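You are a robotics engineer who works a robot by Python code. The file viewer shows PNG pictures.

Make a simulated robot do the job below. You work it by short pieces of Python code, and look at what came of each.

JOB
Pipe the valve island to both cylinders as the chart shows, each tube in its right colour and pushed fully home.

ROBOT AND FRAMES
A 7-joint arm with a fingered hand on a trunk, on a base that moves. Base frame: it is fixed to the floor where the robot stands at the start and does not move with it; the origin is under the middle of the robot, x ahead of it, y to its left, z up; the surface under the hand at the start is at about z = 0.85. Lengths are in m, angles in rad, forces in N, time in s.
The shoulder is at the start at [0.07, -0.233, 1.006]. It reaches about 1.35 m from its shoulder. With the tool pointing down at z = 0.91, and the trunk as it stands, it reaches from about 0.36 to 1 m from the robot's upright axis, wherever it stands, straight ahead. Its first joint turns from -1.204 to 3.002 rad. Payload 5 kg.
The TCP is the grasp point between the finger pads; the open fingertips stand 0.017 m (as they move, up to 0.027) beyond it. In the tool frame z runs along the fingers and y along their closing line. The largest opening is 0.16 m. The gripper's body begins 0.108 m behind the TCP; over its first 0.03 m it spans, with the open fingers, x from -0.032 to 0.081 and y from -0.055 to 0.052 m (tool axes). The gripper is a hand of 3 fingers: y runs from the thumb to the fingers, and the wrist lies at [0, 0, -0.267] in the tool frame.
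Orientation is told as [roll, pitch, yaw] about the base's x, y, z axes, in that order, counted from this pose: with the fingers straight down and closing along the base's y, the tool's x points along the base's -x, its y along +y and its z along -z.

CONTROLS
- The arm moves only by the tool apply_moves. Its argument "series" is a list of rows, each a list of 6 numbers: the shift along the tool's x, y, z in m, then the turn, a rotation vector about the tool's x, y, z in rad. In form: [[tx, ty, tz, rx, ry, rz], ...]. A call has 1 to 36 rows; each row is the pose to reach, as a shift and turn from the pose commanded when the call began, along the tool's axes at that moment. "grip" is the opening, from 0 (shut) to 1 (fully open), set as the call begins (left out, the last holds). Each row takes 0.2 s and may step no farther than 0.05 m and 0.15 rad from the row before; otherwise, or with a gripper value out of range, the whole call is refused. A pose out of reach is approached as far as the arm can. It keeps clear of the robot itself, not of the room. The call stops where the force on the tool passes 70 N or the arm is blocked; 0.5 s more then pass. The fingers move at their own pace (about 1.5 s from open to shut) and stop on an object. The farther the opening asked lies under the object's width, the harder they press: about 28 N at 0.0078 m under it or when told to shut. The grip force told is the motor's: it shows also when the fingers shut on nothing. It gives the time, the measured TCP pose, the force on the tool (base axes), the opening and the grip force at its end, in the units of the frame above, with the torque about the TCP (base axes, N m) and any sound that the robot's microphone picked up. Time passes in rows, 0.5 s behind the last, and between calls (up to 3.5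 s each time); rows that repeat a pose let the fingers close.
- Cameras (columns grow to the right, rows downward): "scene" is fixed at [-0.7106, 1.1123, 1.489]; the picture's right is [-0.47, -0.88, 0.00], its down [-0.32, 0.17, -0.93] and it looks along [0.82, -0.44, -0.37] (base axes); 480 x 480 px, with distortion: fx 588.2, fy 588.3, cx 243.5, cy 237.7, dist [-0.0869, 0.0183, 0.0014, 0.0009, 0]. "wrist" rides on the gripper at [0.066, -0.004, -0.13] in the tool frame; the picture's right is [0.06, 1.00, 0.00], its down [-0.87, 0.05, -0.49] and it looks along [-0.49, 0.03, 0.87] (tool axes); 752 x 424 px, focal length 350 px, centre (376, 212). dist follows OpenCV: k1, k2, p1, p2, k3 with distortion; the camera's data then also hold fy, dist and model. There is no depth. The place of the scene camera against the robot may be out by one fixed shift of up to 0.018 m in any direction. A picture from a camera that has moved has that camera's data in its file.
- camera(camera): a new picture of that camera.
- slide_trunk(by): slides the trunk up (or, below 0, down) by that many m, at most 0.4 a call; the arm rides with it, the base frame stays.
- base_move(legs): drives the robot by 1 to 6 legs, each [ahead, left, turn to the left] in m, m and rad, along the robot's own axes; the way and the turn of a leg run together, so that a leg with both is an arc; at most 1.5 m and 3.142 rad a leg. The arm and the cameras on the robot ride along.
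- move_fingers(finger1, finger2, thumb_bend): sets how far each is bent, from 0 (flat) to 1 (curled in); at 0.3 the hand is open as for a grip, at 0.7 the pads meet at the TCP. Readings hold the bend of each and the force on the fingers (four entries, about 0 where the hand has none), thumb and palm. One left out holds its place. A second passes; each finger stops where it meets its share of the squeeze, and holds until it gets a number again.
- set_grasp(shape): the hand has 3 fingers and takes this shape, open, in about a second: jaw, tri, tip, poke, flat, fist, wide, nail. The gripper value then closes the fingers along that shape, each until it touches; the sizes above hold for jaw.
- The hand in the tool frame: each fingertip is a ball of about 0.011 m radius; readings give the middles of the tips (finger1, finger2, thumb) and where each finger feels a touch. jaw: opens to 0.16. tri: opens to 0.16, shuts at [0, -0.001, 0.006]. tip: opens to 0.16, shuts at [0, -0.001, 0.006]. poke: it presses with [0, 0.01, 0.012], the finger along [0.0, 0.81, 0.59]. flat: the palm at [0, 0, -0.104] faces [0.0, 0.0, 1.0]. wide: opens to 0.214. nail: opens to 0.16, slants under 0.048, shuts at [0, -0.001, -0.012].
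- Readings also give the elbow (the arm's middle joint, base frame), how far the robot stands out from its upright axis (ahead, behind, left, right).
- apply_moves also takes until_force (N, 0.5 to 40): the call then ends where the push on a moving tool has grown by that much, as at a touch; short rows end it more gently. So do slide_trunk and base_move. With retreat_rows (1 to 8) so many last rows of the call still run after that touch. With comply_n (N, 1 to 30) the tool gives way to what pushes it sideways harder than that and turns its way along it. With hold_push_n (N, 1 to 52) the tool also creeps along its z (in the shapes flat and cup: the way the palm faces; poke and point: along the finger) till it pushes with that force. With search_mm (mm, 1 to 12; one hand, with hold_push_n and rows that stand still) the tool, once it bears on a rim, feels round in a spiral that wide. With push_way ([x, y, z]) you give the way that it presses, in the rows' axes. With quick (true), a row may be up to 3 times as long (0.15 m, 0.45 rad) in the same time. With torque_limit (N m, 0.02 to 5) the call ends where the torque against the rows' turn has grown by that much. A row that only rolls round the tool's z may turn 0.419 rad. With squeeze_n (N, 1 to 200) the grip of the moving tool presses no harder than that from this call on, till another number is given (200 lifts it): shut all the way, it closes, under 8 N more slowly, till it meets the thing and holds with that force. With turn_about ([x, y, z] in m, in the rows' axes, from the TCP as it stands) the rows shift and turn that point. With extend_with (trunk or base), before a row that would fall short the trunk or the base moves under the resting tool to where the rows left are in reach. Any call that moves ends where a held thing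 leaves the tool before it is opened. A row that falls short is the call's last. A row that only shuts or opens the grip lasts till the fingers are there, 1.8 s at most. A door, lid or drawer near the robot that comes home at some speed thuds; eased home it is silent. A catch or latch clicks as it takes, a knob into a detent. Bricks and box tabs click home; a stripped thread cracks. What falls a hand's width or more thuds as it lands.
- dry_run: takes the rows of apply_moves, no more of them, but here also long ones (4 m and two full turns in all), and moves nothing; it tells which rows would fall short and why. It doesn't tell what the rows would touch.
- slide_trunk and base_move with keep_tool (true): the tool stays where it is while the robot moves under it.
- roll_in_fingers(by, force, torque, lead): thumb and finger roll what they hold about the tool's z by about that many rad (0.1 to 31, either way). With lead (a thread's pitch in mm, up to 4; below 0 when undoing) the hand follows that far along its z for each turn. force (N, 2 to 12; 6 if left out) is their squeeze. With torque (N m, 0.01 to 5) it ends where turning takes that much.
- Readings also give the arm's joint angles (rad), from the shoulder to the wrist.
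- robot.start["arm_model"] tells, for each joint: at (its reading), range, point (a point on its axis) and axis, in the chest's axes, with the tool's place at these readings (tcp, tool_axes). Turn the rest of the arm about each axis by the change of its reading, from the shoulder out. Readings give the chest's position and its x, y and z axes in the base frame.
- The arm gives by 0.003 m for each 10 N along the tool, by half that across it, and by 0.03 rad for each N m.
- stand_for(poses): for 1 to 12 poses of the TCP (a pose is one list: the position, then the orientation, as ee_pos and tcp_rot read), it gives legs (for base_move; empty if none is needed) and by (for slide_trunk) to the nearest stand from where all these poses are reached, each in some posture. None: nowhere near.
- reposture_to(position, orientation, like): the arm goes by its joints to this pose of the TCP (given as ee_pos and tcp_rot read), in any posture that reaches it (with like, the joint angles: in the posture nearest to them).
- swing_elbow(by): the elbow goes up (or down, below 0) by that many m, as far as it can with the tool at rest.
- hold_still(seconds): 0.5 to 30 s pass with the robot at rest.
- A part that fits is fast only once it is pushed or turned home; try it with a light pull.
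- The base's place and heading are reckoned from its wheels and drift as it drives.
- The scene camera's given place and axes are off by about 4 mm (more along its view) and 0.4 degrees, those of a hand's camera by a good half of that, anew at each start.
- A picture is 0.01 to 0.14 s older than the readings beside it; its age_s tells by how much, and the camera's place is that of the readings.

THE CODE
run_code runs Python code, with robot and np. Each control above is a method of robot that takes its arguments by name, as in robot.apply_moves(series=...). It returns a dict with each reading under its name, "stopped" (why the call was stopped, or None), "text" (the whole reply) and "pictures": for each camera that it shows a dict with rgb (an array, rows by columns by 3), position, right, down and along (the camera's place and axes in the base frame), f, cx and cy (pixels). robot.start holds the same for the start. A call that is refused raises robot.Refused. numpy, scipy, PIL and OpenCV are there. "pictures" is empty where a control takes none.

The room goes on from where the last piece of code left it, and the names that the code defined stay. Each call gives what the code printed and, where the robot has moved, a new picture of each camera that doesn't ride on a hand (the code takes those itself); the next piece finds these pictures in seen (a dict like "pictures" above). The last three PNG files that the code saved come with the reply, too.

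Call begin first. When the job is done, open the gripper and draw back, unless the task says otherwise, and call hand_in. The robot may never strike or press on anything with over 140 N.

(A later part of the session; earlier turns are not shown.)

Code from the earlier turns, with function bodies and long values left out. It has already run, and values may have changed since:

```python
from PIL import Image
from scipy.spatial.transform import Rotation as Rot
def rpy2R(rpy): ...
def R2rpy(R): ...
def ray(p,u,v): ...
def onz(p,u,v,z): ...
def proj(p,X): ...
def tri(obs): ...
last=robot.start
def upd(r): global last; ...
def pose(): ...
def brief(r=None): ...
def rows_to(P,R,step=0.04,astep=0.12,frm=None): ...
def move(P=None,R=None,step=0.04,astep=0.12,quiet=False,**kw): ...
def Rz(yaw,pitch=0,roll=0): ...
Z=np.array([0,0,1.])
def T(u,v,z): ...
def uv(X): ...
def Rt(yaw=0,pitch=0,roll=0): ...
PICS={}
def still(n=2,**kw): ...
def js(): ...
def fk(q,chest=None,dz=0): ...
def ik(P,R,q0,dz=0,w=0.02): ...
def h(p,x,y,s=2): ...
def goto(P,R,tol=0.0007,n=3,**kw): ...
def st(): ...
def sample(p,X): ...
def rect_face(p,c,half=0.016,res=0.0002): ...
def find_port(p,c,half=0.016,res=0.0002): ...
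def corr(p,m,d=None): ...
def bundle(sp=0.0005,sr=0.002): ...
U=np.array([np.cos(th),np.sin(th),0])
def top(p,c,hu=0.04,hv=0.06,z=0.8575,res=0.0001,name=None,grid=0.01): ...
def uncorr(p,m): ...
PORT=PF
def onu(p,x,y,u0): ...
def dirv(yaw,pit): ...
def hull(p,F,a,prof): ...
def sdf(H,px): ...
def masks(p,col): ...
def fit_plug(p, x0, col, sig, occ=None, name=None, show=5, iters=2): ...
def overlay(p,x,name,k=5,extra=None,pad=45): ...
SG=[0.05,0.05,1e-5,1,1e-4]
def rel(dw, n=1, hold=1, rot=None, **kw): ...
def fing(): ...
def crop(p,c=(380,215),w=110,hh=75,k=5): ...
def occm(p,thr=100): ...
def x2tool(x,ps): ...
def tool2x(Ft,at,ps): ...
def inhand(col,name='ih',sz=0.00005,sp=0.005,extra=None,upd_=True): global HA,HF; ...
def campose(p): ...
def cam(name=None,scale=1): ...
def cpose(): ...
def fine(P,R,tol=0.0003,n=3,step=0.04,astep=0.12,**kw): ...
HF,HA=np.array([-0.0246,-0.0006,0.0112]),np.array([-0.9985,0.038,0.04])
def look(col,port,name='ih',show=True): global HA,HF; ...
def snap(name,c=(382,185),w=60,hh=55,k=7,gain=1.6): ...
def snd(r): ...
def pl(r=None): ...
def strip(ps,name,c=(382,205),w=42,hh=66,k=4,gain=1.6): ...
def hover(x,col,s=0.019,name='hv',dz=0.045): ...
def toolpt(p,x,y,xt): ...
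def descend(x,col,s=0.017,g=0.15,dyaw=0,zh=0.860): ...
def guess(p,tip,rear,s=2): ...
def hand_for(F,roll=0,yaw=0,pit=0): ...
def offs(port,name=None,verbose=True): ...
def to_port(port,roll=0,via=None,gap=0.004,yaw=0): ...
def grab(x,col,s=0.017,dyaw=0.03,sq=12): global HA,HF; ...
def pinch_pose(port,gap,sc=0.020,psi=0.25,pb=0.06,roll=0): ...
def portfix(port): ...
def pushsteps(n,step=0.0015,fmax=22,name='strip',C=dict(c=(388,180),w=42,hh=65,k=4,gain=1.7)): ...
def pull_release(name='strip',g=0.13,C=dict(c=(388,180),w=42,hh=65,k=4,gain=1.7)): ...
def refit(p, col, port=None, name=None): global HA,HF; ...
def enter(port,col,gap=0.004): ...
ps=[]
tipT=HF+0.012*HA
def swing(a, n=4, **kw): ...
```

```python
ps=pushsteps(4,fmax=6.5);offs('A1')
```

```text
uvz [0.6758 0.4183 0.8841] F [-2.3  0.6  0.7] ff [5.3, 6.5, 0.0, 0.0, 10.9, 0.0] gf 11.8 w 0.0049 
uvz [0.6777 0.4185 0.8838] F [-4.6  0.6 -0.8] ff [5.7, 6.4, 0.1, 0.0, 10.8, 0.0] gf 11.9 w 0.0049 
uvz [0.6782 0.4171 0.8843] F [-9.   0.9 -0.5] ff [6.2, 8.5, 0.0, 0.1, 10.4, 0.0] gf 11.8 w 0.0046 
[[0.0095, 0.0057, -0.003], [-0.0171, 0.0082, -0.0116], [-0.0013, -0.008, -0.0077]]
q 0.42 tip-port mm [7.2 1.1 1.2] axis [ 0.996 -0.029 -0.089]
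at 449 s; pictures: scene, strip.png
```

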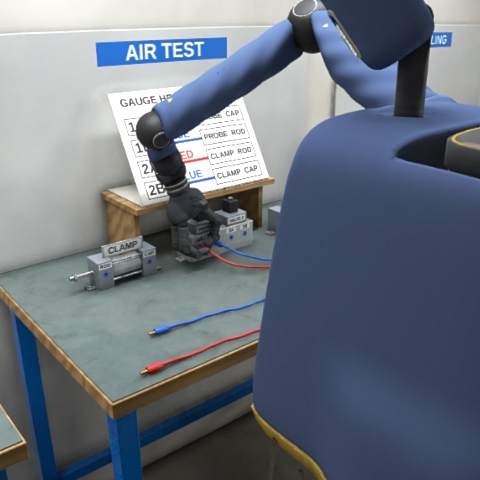

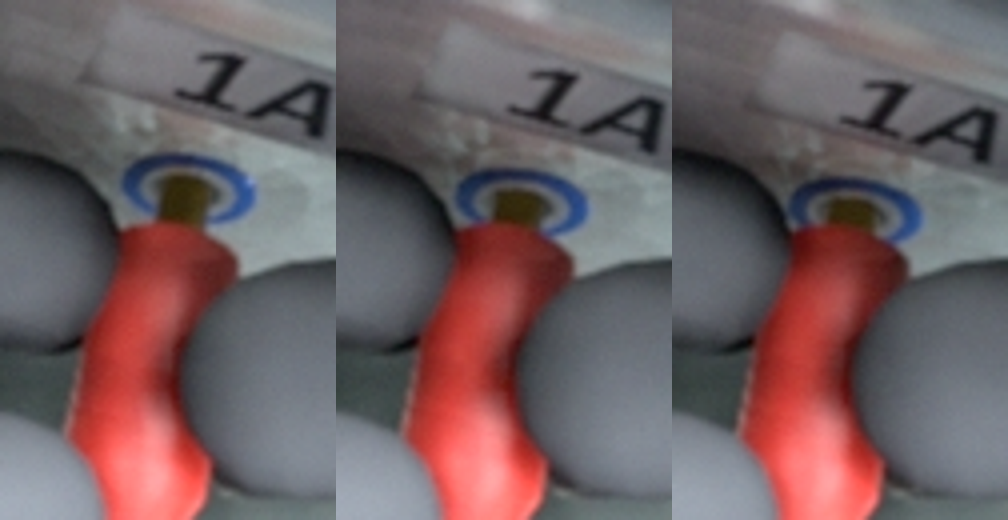

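```python
def unload(th_=1.5):
    for i in range(6):
        F=uv(last.get('mean force',last['wrist_force']))
        if F[0]>-th_: break
        rel([max(F[0]*0.00025,-0.003)-0.0003,0,0],n=1,hold=2)
    pl()
def to_stage2(port,col,gap,roll=0,psi=0.25,sc=0.020):
    P,R=pinch_pose(port,gap,sc=sc,psi=psi,roll=roll)
    rows=rows_to(P,R,0.002,0.04,frm=(portfix(port),cpose()[1]))
    upd(robot.apply_moves(series=rows+[rows[-1]]*2,until_force=3));pl()
    p=cam('rg',0)
    x=fit_plug(p,np.r_[PORT[port]-[gap,0,0],0,0],col,[0.01,0.01,1e-5,1,1e-4],occ=occm(p,70))
    overlay(p,x,'rg',6,pad=35)
    Ft,at=x2tool(x,p['pose']);print('plug',x,'gap',PORT[port][0]-x[0],'tool',Ft*1000,at,'pinch pt',(Ft-sc*at)*1000)
    return x
unload();a=cam()
still(5,grip=0.13);pl();b=cam()
rel([-0.003,0,0],n=2,hold=1)
strip([a,b],'strip',c=(388,190),w=52,hh=75,k=5,gain=1.7)
x=to_stage2('A1','r',0.007,roll=-0.33)
```

```text
uvz [0.6778 0.4173 0.884 ] F [-0.7 -0.6  1.1] ff [4.6, 6.8, 0.0, 0.0, 10.2, 0.1] gf 8.0 w 0.0046 
uvz [0.6781 0.4183 0.884 ] F [-0.3 -0.4  0.4] ff [0.0, 0.2, 0.0, 0.0, 0.0, 0.1] gf 0.0 w 0.0214 
uvz [0.6696 0.4135 0.8794] F [ 0.2  0.2 -0.2] ff [0.1, 0.0, 0.0, 0.0, 0.0, 0.0] gf 0.1 w 0.0214 
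plug [ 0.6964  0.4182  0.8895 -0.0018  0.    ] gap 0.007024940759925213 tool [-26.6903  -5.6344 -10.6507] [-0.9656 -0.2543  0.0551] pinch pt [ -7.379   -0.5494 -11.7523]
at 454 s; pictures: scene, strip.png, rg.png
```

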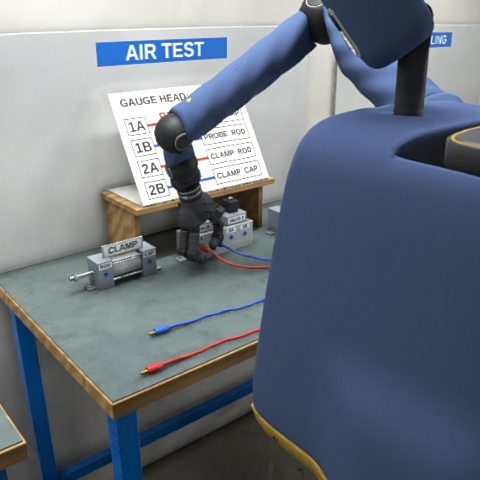

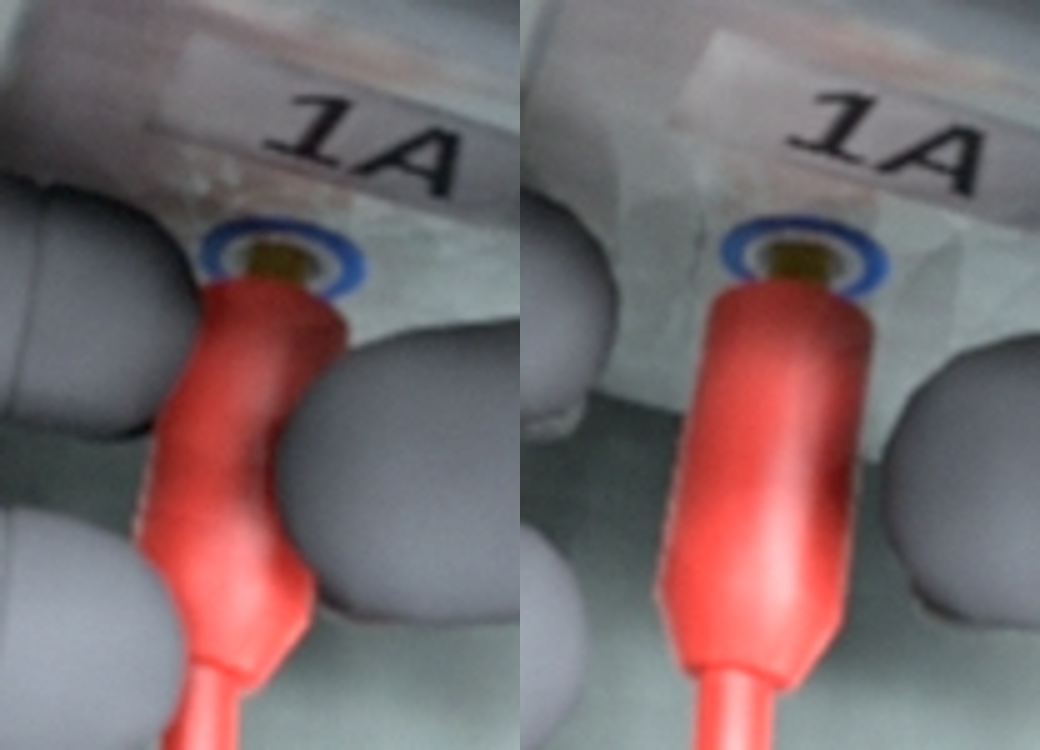

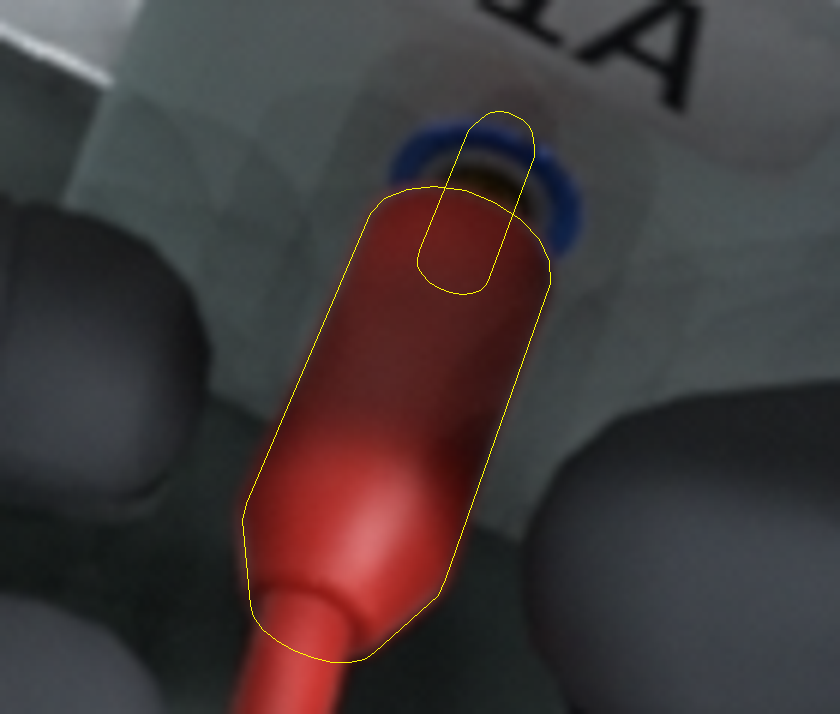

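```python
def stage2(n=12):
    still(6,grip=0.0,squeeze_n=15);pl();print(last.get('touch'))
    return pushsteps(n,fmax=15.5)
ps=stage2()
```

```text
uvz [0.669  0.4132 0.8792] F [-0.9  0.1  0. ] ff [0.0, 5.0, 0.0, 0.1, 13.2, 0.1] gf 15.1 w 0.0045 
[None, [-0.0129, 0.0049, -0.0104], [-0.0015, -0.0086, -0.0132]]
uvz [0.6693 0.4132 0.8791] F [-4.1 -0.2  0.8] ff [0.0, 6.1, 0.0, 0.1, 14.6, 0.0] gf 14.6 w 0.0031 
uvz [0.67   0.4133 0.8792] F [-8.8 -1.1  1.2] ff [0.0, 5.9, 0.0, 0.0, 14.5, 0.0] gf 15.5 w 0.003 
uvz [0.6709 0.4138 0.8783] F [-10.5  -1.9   1.2] ff [0.0, 5.8, 0.0, 0.0, 14.6, 0.0] gf 15.0 w 0.003 
uvz [0.6712 0.4135 0.8788] F [-12.3  -0.2   1.4] ff [0.0, 6.5, 0.0, 0.0, 13.9, 0.1] gf 15.4 w 0.0034 
uvz [0.6725 0.414  0.8791] F [-16.2   0.2   1.6] ff [0.0, 7.1, 0.0, 0.1, 14.1, 0.0] gf 15.3 w 0.0034 
[None, [-0.0134, 0.0052, -0.0093], [-0.0019, -0.0059, -0.0123]]
at 462 s; pictures: scene, strip.png
```

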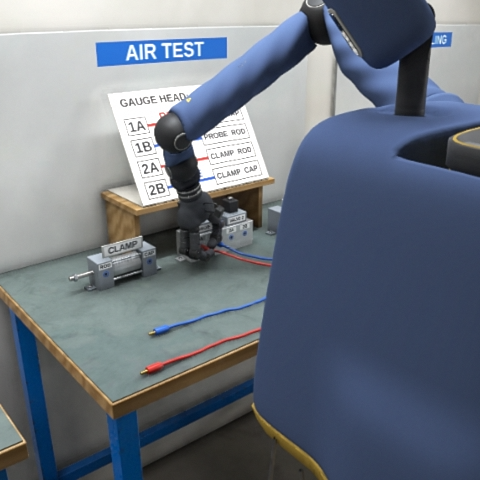

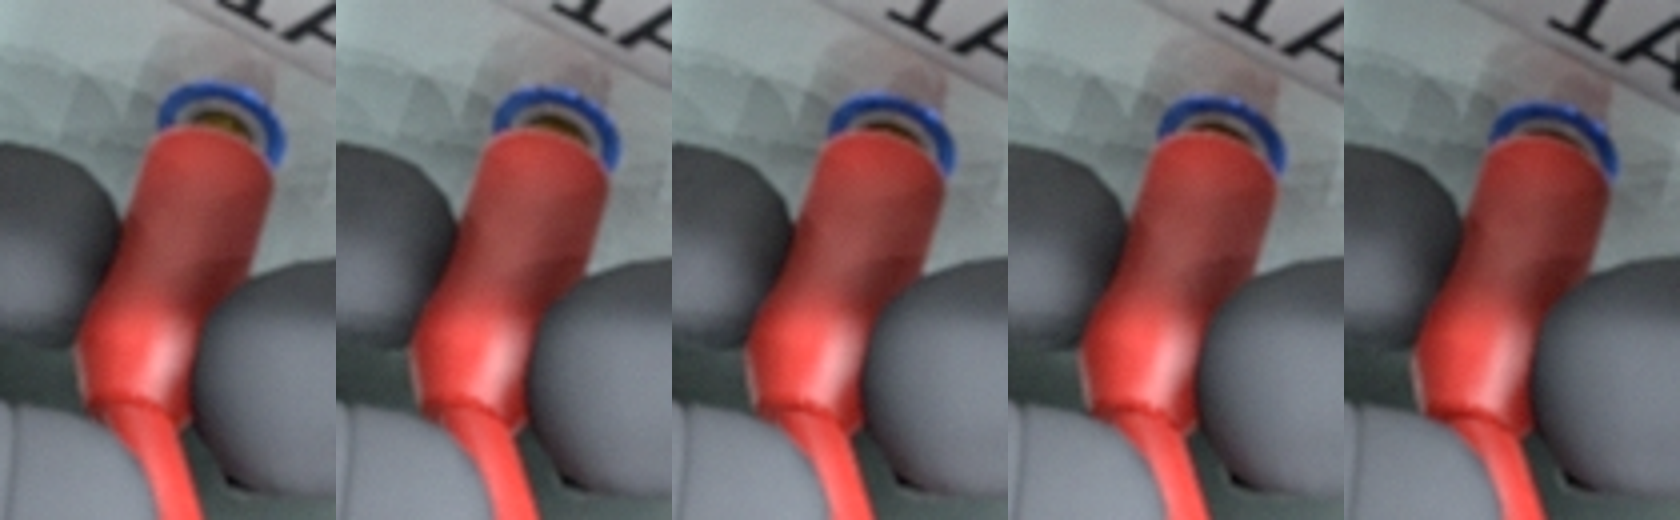

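```python
rel([0,0,0.0007],hold=2);pl();print(last['torque'])
def pushhome(n=10,fmax=23):
    ps=[];snap_=False
    for i in range(n):
        F=uv(last.get('mean force',last['wrist_force']))
        r=rel([0.0015,np.clip(F[1]*0.0002,-0.0005,0.0005),np.clip(F[2]*0.0002,-0.0005,0.0005)],n=2,hold=2);pl();ps.append(cam())
        snap_|='snap' in r['text']
        f=-uv(last.get('mean force',last['wrist_force']))[0]
        if f>fmax or (snap_ and f>15.5) or r['stopped']: break
    idx=np.unique(np.round(np.linspace(0,len(ps)-1,5)).astype(int))
    strip([ps[i] for i in idx],'strip',c=(388,180),w=42,hh=65,k=4,gain=1.7);print('snap',snap_,last.get('touch'))
    return snap_
pushhome()
```

```text
uvz [0.6726 0.4142 0.8793] F [-16.    0.2   1.1] ff [0.1, 6.7, 0.0, 0.0, 14.0, 0.0] gf 14.9 w 0.0034 
[0.06, -0.14, 0.0]
uvz [0.6746 0.4126 0.881 ] F [-9.7  0.3  1. ] ff [0.1, 6.7, 0.0, 0.1, 14.6, 0.0] gf 15.0 w 0.0028 
    ['heard: snap']
uvz [0.6763 0.4139 0.8804] F [-10.3  -0.9   0.8] ff [0.0, 6.1, 0.1, 0.0, 14.7, 0.1] gf 15.9 w 0.0025 
uvz [0.6776 0.4134 0.8811] F [-15.5  -0.3   1. ] ff [0.1, 6.4, 0.0, 0.1, 15.1, 0.1] gf 14.6 w 0.0023 
uvz [0.6781 0.4134 0.8812] F [-20.   -0.2   1.6] ff [0.1, 7.0, 0.0, 0.0, 15.5, 0.1] gf 15.0 w 0.0023 
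snap True [None, [-0.0136, 0.0049, -0.0093], [-0.0016, -0.0072, -0.0127]]
at 466 s; pictures: scene, strip.png
```

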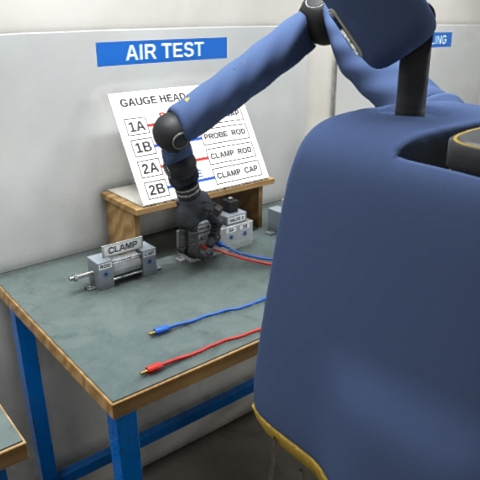

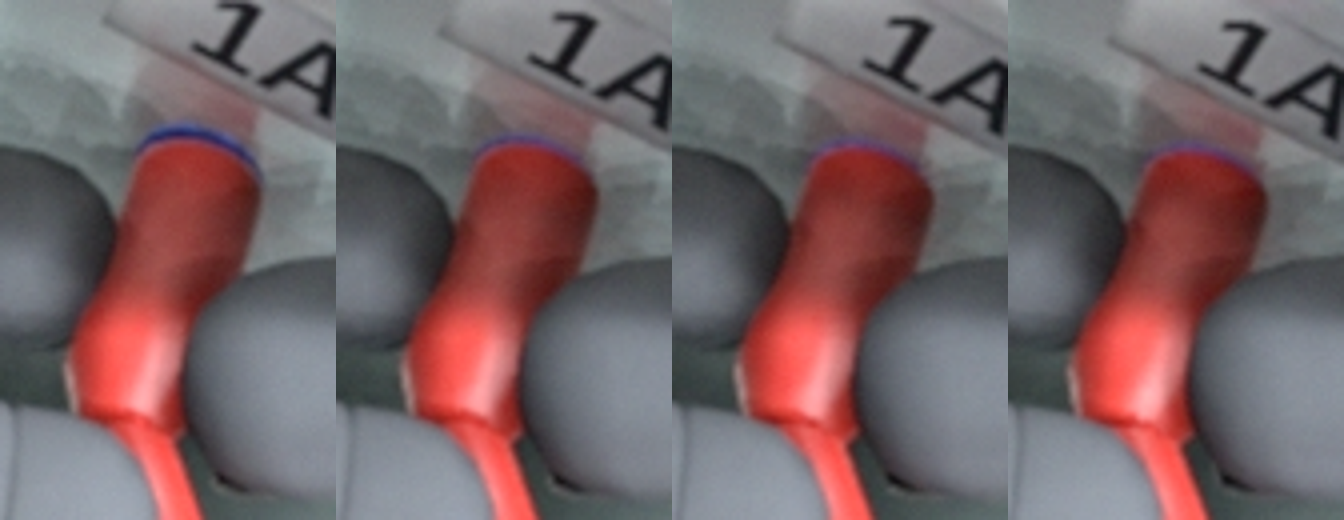

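```python
pull_release()
def leave(roll=0):
    up=uv(Rot.from_rotvec(U*roll).as_matrix()@Z)
    rel(np.array([-0.008,0,0])+up*0.004,n=2,hold=0)
    rel(np.array([-0.012,0,0])+up*0.05,n=5,hold=0);pl()
leave(-0.33)
move(T(0.58,0.36,1.0),Rt(0),quiet=True,grip=0.8);still(2);p=cam('w',2)
move(T(0.57,0.05,1.05),Rt(0,0.1),quiet=True);still(2);st();p=cam('w2',2)
```

```text
uvz [0.6754 0.413  0.8812] F [4.2 1.6 0.2] ff [0.0, 7.3, 0.0, 0.0, 14.4, 0.0] gf 15.2 w 0.002 
uvz [0.6762 0.4137 0.8804] F [-0.1  0.3  0.3] ff [0.0, 0.0, 0.0, 0.0, 0.0, 0.0] gf 0.0 w 0.0216 
uvz [0.6553 0.4299 0.9319] F [ 0.5 -0.  -0.1] ff [0.0, 0.1, 0.0, 0.1, 0.0, 0.0] gf 0.1 w 0.0216 
uvz [0.5675 0.0523 1.0524] rpy [-0.002   0.1     0.0049] F [-0.0762  0.0768  0.05  ] w 0.1268 gf 0.0 q [2.562, 0.993, -2.536, 1.848, -1.466, 0.489, 0.606]
at 478 s; pictures: scene, strip.png, w.png, w2.png
```

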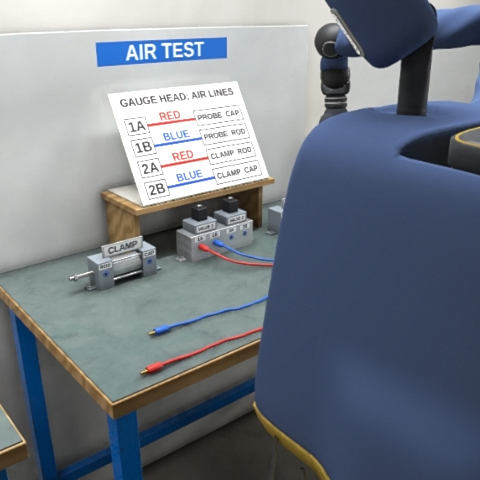

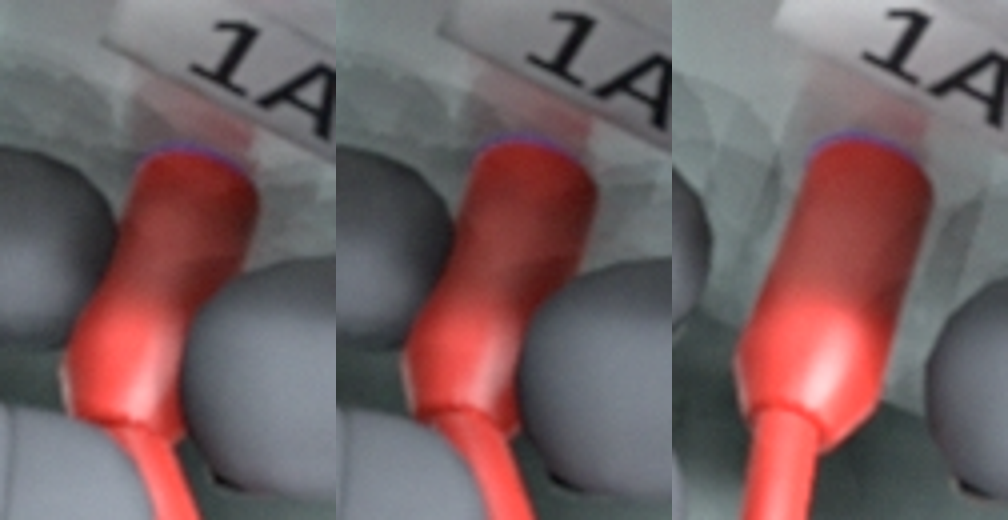

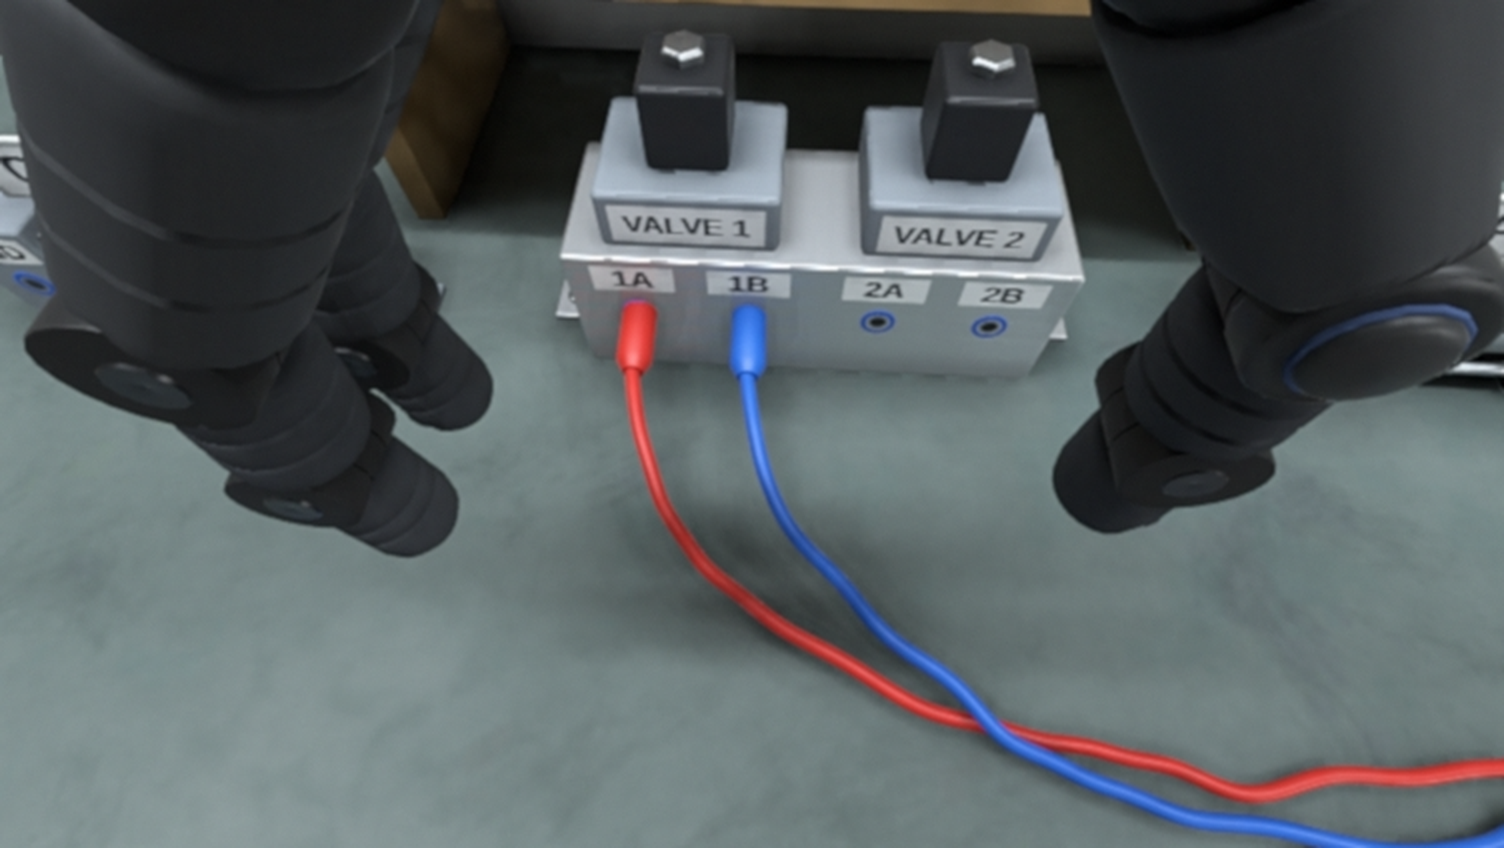

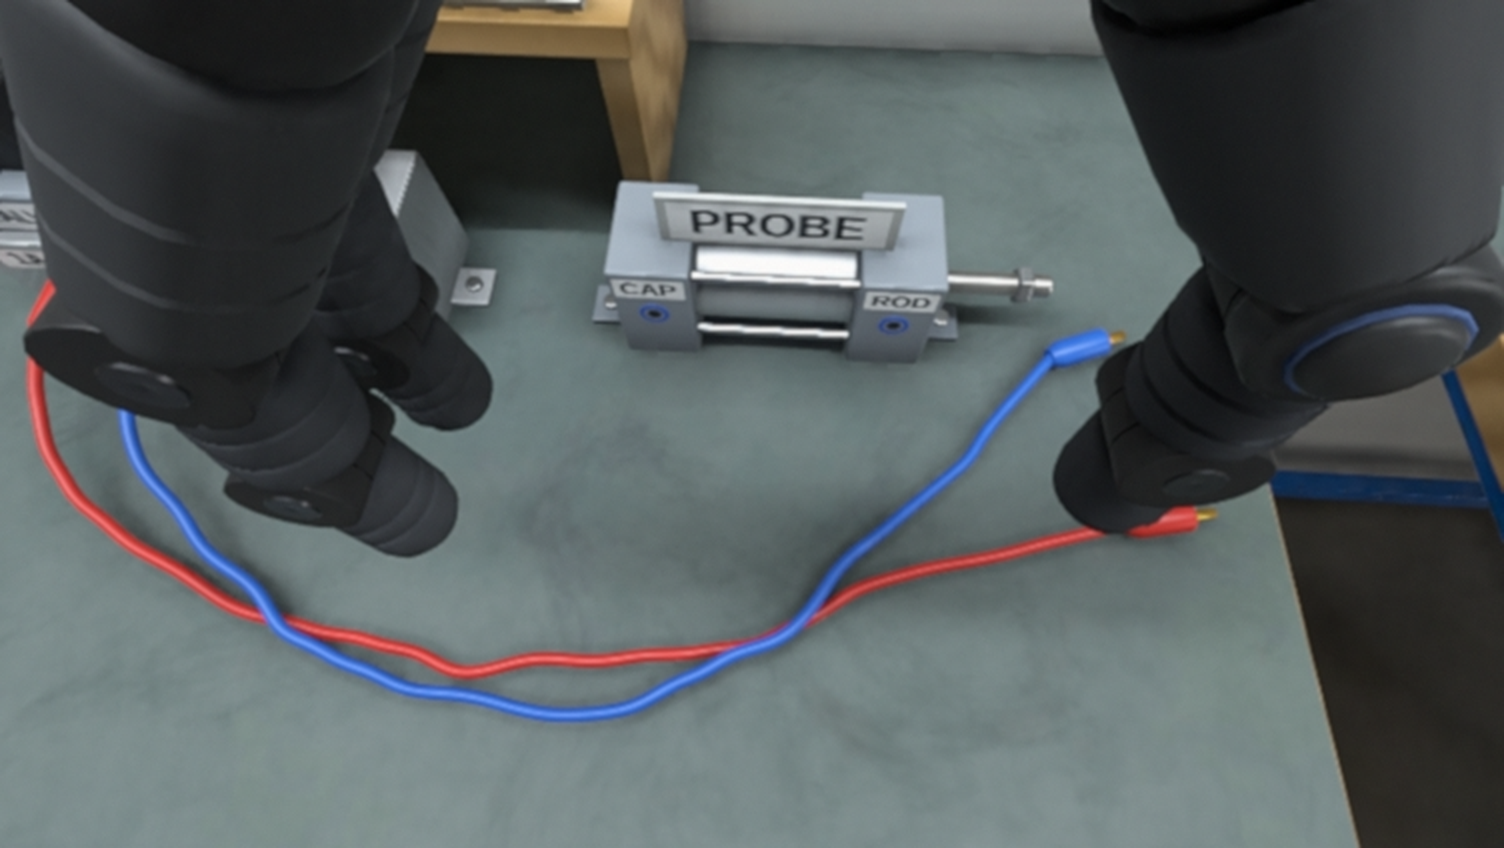

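```python
xb=fit_plug(p,guess(p,(1125,337),(1050,356)),'b',SG,occ=occm(p,80));print('blue',xb)
xr=guess(p,(1216,514),(1100,533));print('red',xr)
print('rod end',uv(onz(*h(p,1053,287),0.886)),uv(onz(*h(p,950,283),0.886)))
X,e=tri([h(p,1053,287),h(PICS['p1'],1074,285),h(PICS['o2'],1095,314)]);print(uv(X),e)
for n,(P,R) in dict(blue=(T(0.69,-0.1,0.85),Rt(-1.15)),red=(T(0.61,-0.11,0.85),Rt(-1.4)),rod=(T(0.68,-0.007,0.88),Rt(0.25)),b2=(T(0.42,0.05,0.85),Rt(-1.6)),r2=(T(0.36,0.11,0.85),Rt(-1.6)),A2=(T(0.68,0.31,0.88),Rt(0.25,0,0.25))).items():
    print(n,robot.dry_run(series=rows_to(P,R,0.05,0.15))['text'].split('\n')[0])
    q,e,m=ik(P,R,np.array(last['joint angles']));print('    ',np.round(q,2),round(e,3),round(m,2))
```

```text
blue [ 0.7186 -0.1235  0.8583 -1.1297  0.    ]
red [ 0.6212 -0.1519  0.8583 -1.348   0.    ]
rod end [ 0.7319 -0.0889  0.886 ] [ 0.7313 -0.0365  0.886 ]
[ 0.7278 -0.0866  0.8924] [array([ 0.6, -0.4]), array([-0.1, -0.3]), array([-0.4,  0.4])]
blue every row is in reach
     [ 1.96  1.09 -2.2   1.38 -1.33  0.22  1.41] 0.0 0.14
red every row is in reach
     [ 2.02  1.25 -2.18  1.57 -1.39  0.13  1.69] 0.0 0.07
rod every row is in reach
     [ 2.06  1.05 -2.24  1.58 -1.33  0.23  0.22] 0.0 0.14
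b2 every row is in reach
     [ 2.39  1.45 -2.46  2.23 -1.47  0.02  2.33] 0.001 0.0
r2 every row is in reach
     [ 2.45  1.46 -2.51  2.42 -1.47  0.    2.52] 0.001 0.0
A2 every row is in reach
     [ 1.92  0.84 -2.06  1.79 -1.15  0.37  0.7 ] 0.0 0.32
at 478 s; pictures: scene
```

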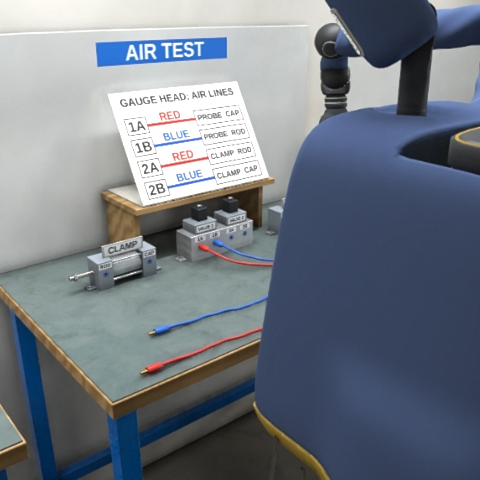

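```python
XBR=xb.copy()
move(T(0.60,-0.08,0.96),Rt(-1.0),quiet=True,grip=0.15);st()
x=hover(xr,'r',s=0.018,dz=0.035);st()
p=cam('w',1)
```

```text
uvz [ 0.5994 -0.0826  0.9591] rpy [ 0.002   0.002  -1.0061] F [ 0.7858  0.3501 -0.3   ] w 0.0257 gf 0.2 q [2.452, 1.155, -2.552, 1.665, -1.396, 0.298, 1.374]
plug [ 0.6229 -0.1545  0.8583 -1.3754  0.    ]
uvz [ 0.6184 -0.1349  0.8913] rpy [ 0.002  -0.004  -1.3411] F [ 0.0858 -0.1298 -0.11  ] w 0.0234 gf 0.2 q [2.238, 1.196, -2.424, 1.529, -1.36, 0.229, 1.599]
at 482 s; pictures: scene, hv.png, w.png
```

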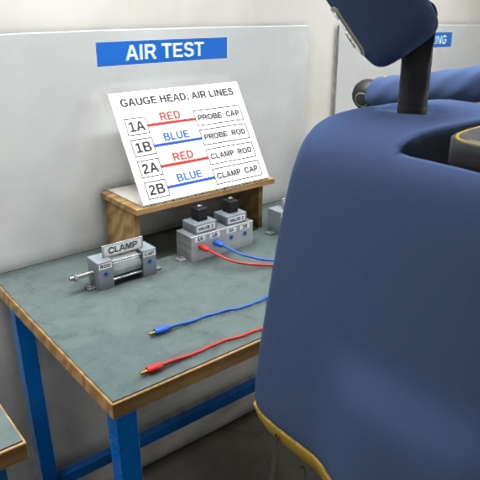

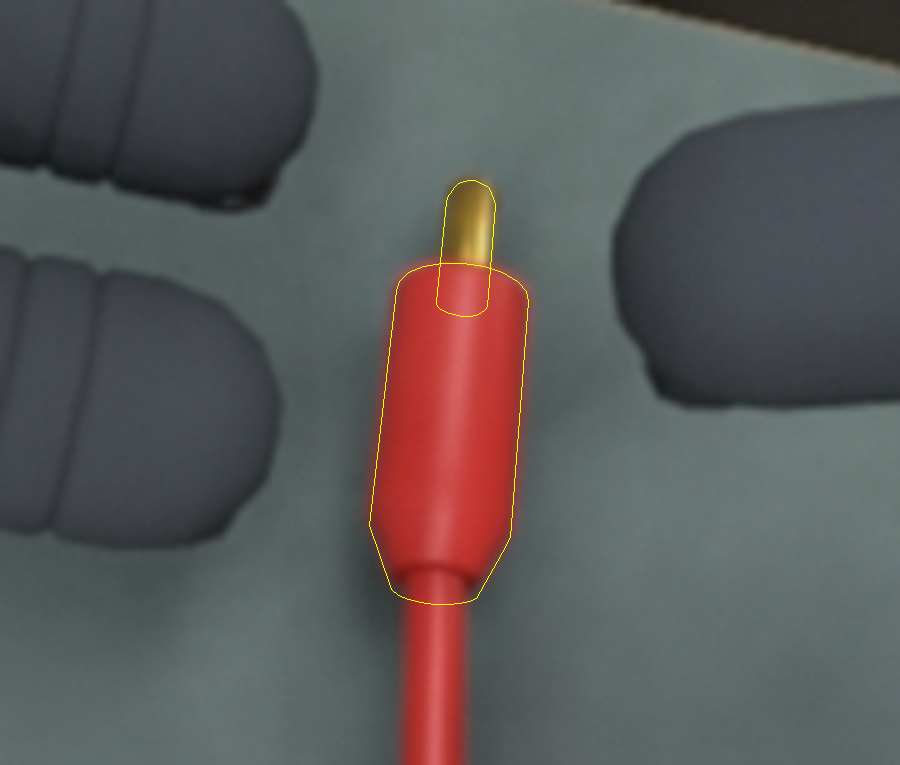

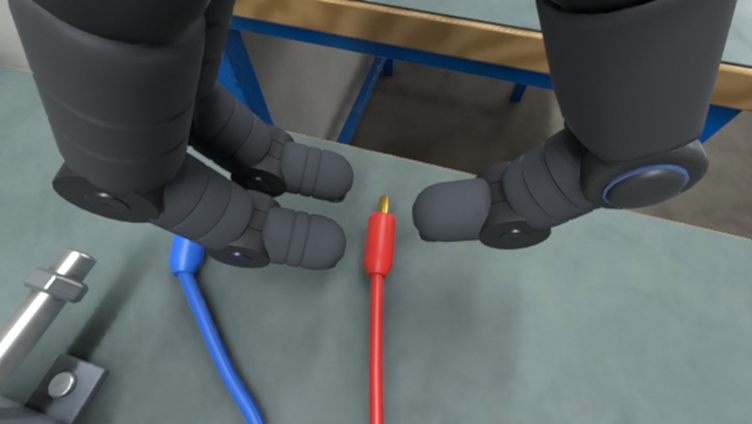

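```python
x=grab(x,'r',s=0.018,sq=6);HM=HF-0.015*HA
def tch(n=3):
    ts=[]
    for i in range(n):
        r=still(1);t=r.get('touch')
        if t and all(k is not None for k in t): ts.append(t)
    t=np.mean(ts,0)*1000;print('touch z f1,f2,th',np.round(t[:,2],1),'w',last['gripper_width']);return t
rel([0,0,0.035],n=3,hold=0)
move(T(0.595,-0.05,0.895),Rt(-0.9),step=0.02,astep=0.1,quiet=True);pl()
move(T(0.595,0.05,0.895),Rt(-0.35),step=0.02,astep=0.1,quiet=True);pl()
def to_port(port,col,roll=0,gap=0.004):
    P,R=hand_for(PORT[port]-[0.014+0.02,0,0],roll)
    r=move(P-0.015*U,R,step=0.02,astep=0.1,quiet=True)
    if 'out of reach' in r['text']: print(r['text']);return
    still(1);rows=rows_to(P,R,0.01,0.05);upd(robot.apply_moves(series=rows+[rows[-1]]));pl();print(last.get('touch'))
    e,p,c=offs(port);refit(p,col,port,'rf')
    Image.fromarray(p['rgb']).save('w.png')
to_port('PC','r')
```

```text
corr [ 0.1568  0.3588  0.8572  3.1157 -7.258  -8.6236]
corr [-0.1557  0.0195 -0.3248 -3.2154 -1.9605  1.6071]
uvz [ 0.6191 -0.1348  0.8489] F [0.  0.  0.2] ff [0.0, 0.0, 0.0, 0.1, 0.0, 0.1] gf 0.1 w 0.0245 
tool F [-18.7128  -0.7385  -9.9449]
uvz [ 0.6193 -0.1347  0.8493] F [0.2 0.1 3. ] ff [1.5, 3.8, 0.1, 0.1, 6.6, 0.0] gf 4.8 w 0.0077 
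on bench [-19.1146  -2.126   -9.4445] [-0.9977 -0.0673 -0.0004]
uvz [ 0.6193 -0.1347  0.8574] F [-0.3  0.3  0.1] ff [1.8, 3.3, 0.0, 0.1, 5.3, 0.0] gf 6.2 w 0.0071 
tips [[0.0143, 0.0116, -0.0128], [-0.0149, 0.0138, -0.0111], [-0.0006, -0.017, -0.0123]] ff [1.8, 3.3, 0.0, 0.1, 5.3, 0.0] bend [0.73, 0.73, 0.58] w 0.0071 gf 6.2
[[0.0118, 0.004, -0.01], [-0.0152, 0.0048, -0.0099], [-0.0009, -0.0083, -0.01]]
plug x [ 0.6242 -0.1537  0.8657 -1.4191 -0.0013] | tool F [-19.001   -2.413   -8.9991] yaw -0.078 pitch 0.000
uvz [ 0.5953 -0.0512  0.8957] F [ 0.6 -0.2 -0.8] ff [1.7, 3.4, 0.1, 0.0, 5.3, 0.0] gf 6.0 w 0.0066 
uvz [0.596  0.0511 0.8942] F [-1.  -0.5  0. ] ff [1.8, 3.5, 0.0, 0.1, 5.3, 0.1] gf 5.8 w 0.0066 
uvz [0.6475 0.1135 0.8824] F [-0.5  0.  -0.6] ff [1.7, 3.2, 0.0, 0.1, 5.5, 0.0] gf 6.2 w 0.0066 
[[0.0118, 0.004, -0.0084], [-0.0146, 0.006, -0.0097], [-0.0011, -0.0075, -0.0095]]
q 0.88 tip-port mm [-22.2  -0.8   1.4] axis [ 1.     0.004 -0.002]
mid [-4.1328 -1.2753 -9.0532] yaw -0.076 pitch -0.006 tip [-33.0477  -3.4895  -8.8806]
at 503 s; pictures: scene, ih.png, rf.png, w.png
```

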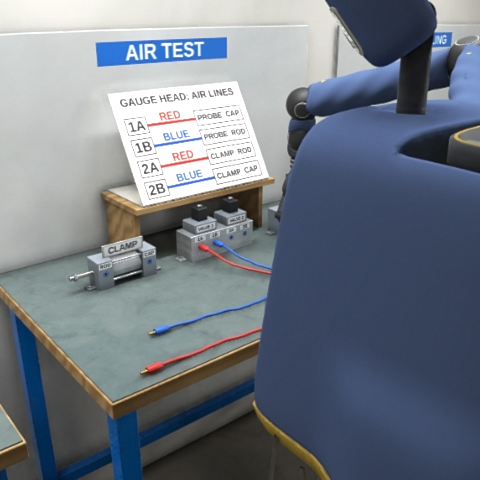

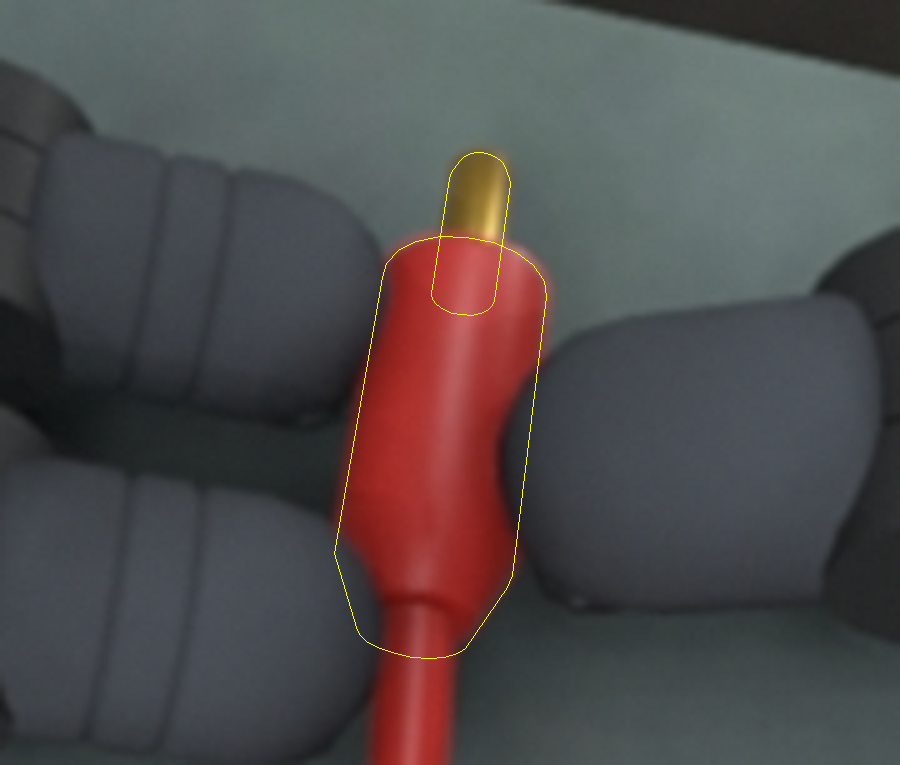

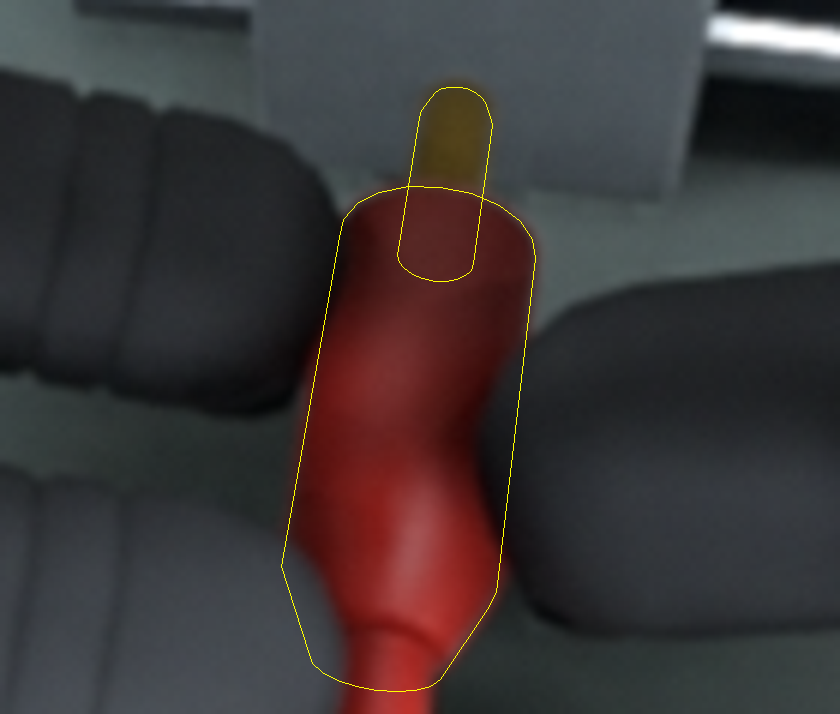

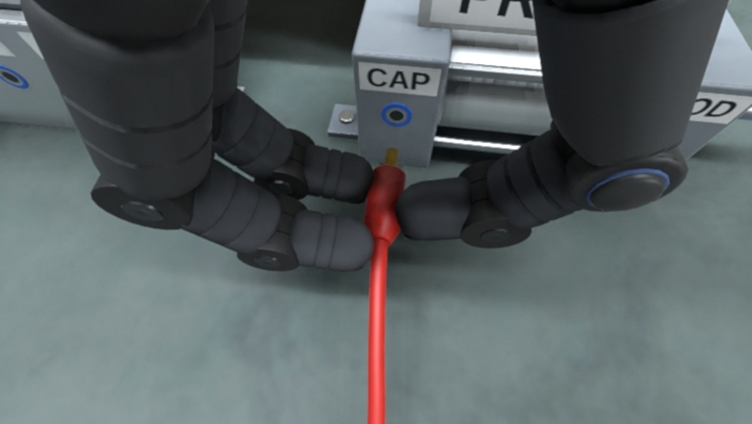

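```python
def enter(port,col,gap=0.004):
    for i in range(3):
        e,p,c=offs(port)
        if i and max(abs(e[1]),abs(e[2]))<0.0007: break
        rel([-gap-e[0],-e[1],-e[2]],n=3,hold=2)
    ps=[cam()]
    r=rel([0.008,0,0],n=12,hold=0,until_force=3);still(2);pl();ps.append(cam());offs(port)
    for i in range(5):
        F=uv(last.get('mean force',last['wrist_force']))
        if F[0]<-5.5: break
        r=rel([0.0014,np.clip(F[1]*0.0002,-0.0005,0.0005),np.clip(F[2]*0.0002,-0.0005,0.0005)],n=2,hold=2);pl();ps.append(cam())
    print(last.get('touch'))
    idx=np.unique([0,1,(len(ps)+1)//2,len(ps)-1]).astype(int)
    strip([ps[min(i,len(ps)-1)] for i in idx],'strip',c=(388,185),w=50,hh=72,k=4,gain=1.7)
enter('PC','r')
```

```text
q 0.88 tip-port mm [-22.1  -0.8   1.3] axis [ 1.     0.006 -0.008]
q 0.40 tip-port mm [-2.4 -0.1 -1. ] axis [ 1.     0.004 -0.01 ]
q 0.57 tip-port mm [-4.  -0.4 -0.5] axis [ 1.     0.005 -0.01 ]
uvz [0.6736 0.1119 0.88  ] F [-1.9  0.6  0.8] ff [1.1, 4.4, 0.0, 0.0, 5.3, 0.0] gf 6.2 w 0.0065 
q 0.13 tip-port mm [ 1.8  3.6 -1.5] axis [ 1.     0.005 -0.007]
uvz [0.6734 0.1129 0.8812] F [-4.2  0.8  0.3] ff [1.4, 4.4, 0.0, 0.0, 5.0, 0.0] gf 5.8 w 0.0065 
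uvz [0.6762 0.1124 0.8821] F [-3.   0.1  0.4] ff [1.3, 3.3, 0.0, 0.0, 5.5, 0.0] gf 6.7 w 0.0065 
uvz [0.6775 0.1138 0.8804] F [-4.3 -0.7  0.3] ff [1.6, 3.2, 0.0, 0.0, 5.5, 0.0] gf 5.5 w 0.0065 
uvz [0.6778 0.1143 0.8813] F [-6.2  0.1  1. ] ff [1.9, 3.0, 0.1, 0.0, 5.6, 0.0] gf 5.9 w 0.0066 
[[0.012, 0.0043, -0.0083], [-0.0134, 0.0054, -0.0101], [-0.0008, -0.0078, -0.0101]]
at 513 s; pictures: scene, strip.png
```

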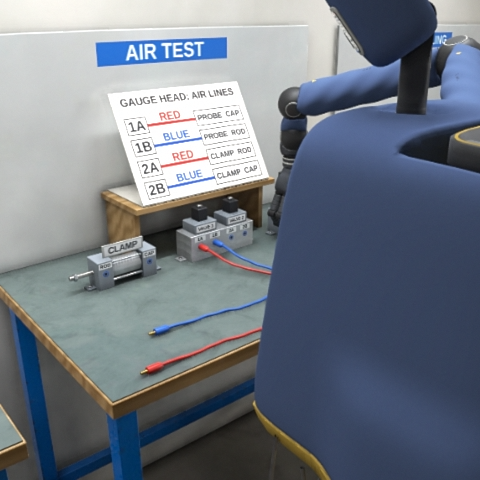

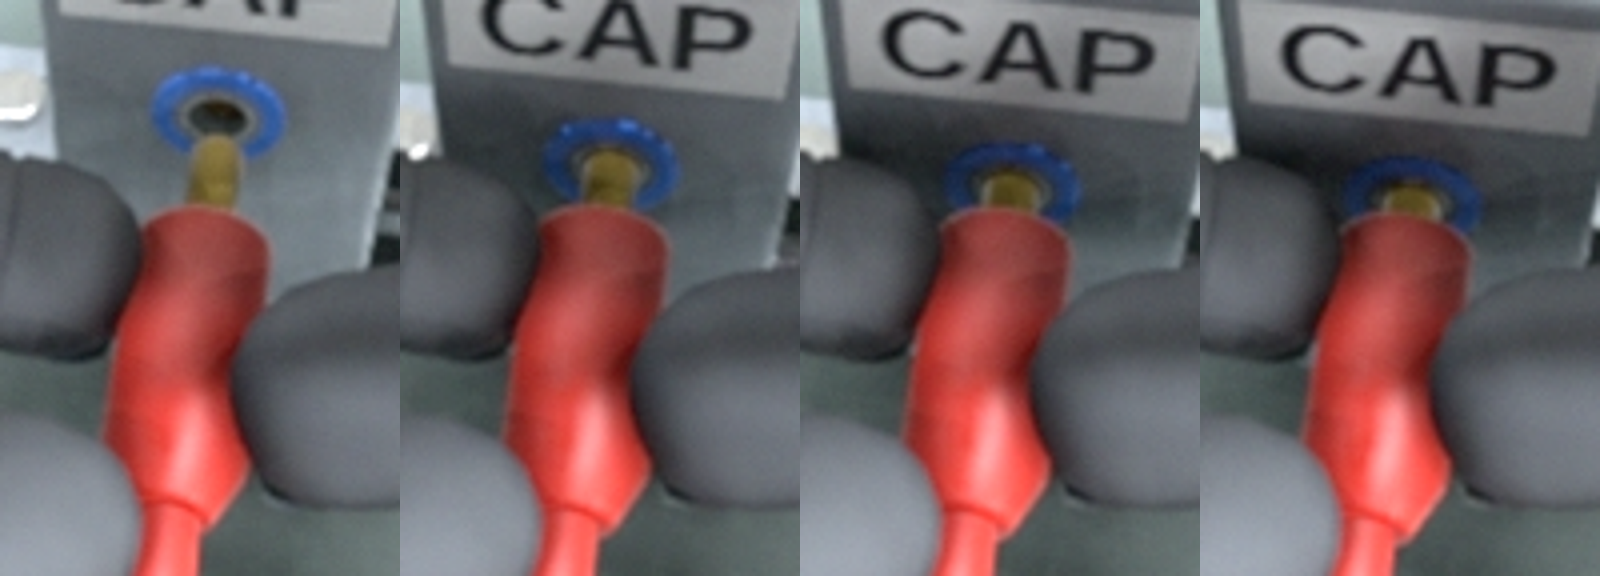

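```python
def deeper():
    still(3,grip=0.0,squeeze_n=12)
    for i in range(4):
        F=uv(last.get('mean force',last['wrist_force']))
        if F[0]<-9: break
        r=rel([0.0014,np.clip(F[1]*0.0002,-0.0005,0.0005),np.clip(F[2]*0.0002,-0.0005,0.0005)],n=2,hold=2);pl()
    unload();a=cam()
    still(5,grip=0.13);pl();b=cam()
    strip([a,b],'strip',c=(388,190),w=52,hh=75,k=5,gain=1.7)
    rel([-0.003,0,0],n=2,hold=1)
deeper()
x=to_stage2('PC','r',0.0052)
```

```text
uvz [0.6785 0.1141 0.8812] F [-8.6  0.8  0.7] ff [3.8, 6.2, 0.1, 0.0, 10.5, 0.0] gf 12.2 w 0.006 
uvz [0.6787 0.1133 0.8812] F [-11.2   0.2   1.3] ff [4.3, 6.2, 0.1, 0.1, 10.9, 0.0] gf 12.3 w 0.0061 
uvz [0.6788 0.1124 0.8806] F [ 0.4 -0.3  0.5] ff [3.0, 5.6, 0.0, 0.0, 10.8, 0.0] gf 12.0 w 0.0061 
uvz [0.6785 0.1125 0.8805] F [ 0.2 -0.2  0.2] ff [0.0, 0.0, 0.0, 0.0, 0.0, 0.0] gf 0.0 w 0.0212 
uvz [0.6707 0.1115 0.8781] F [-0.1  0.3  0. ] ff [0.1, 0.0, 0.1, 0.0, 0.0, 0.0] gf 0.1 w 0.0212 
plug [ 0.6981  0.1128  0.8893 -0.0044 -0.    ] gap 0.005522551305197854 tool [-28.0591  -5.6446 -10.9628] [-0.965  -0.2561  0.0566] pinch pt [ -8.7591  -0.5234 -12.0954]
at 521 s; pictures: scene, strip.png, rg.png
```

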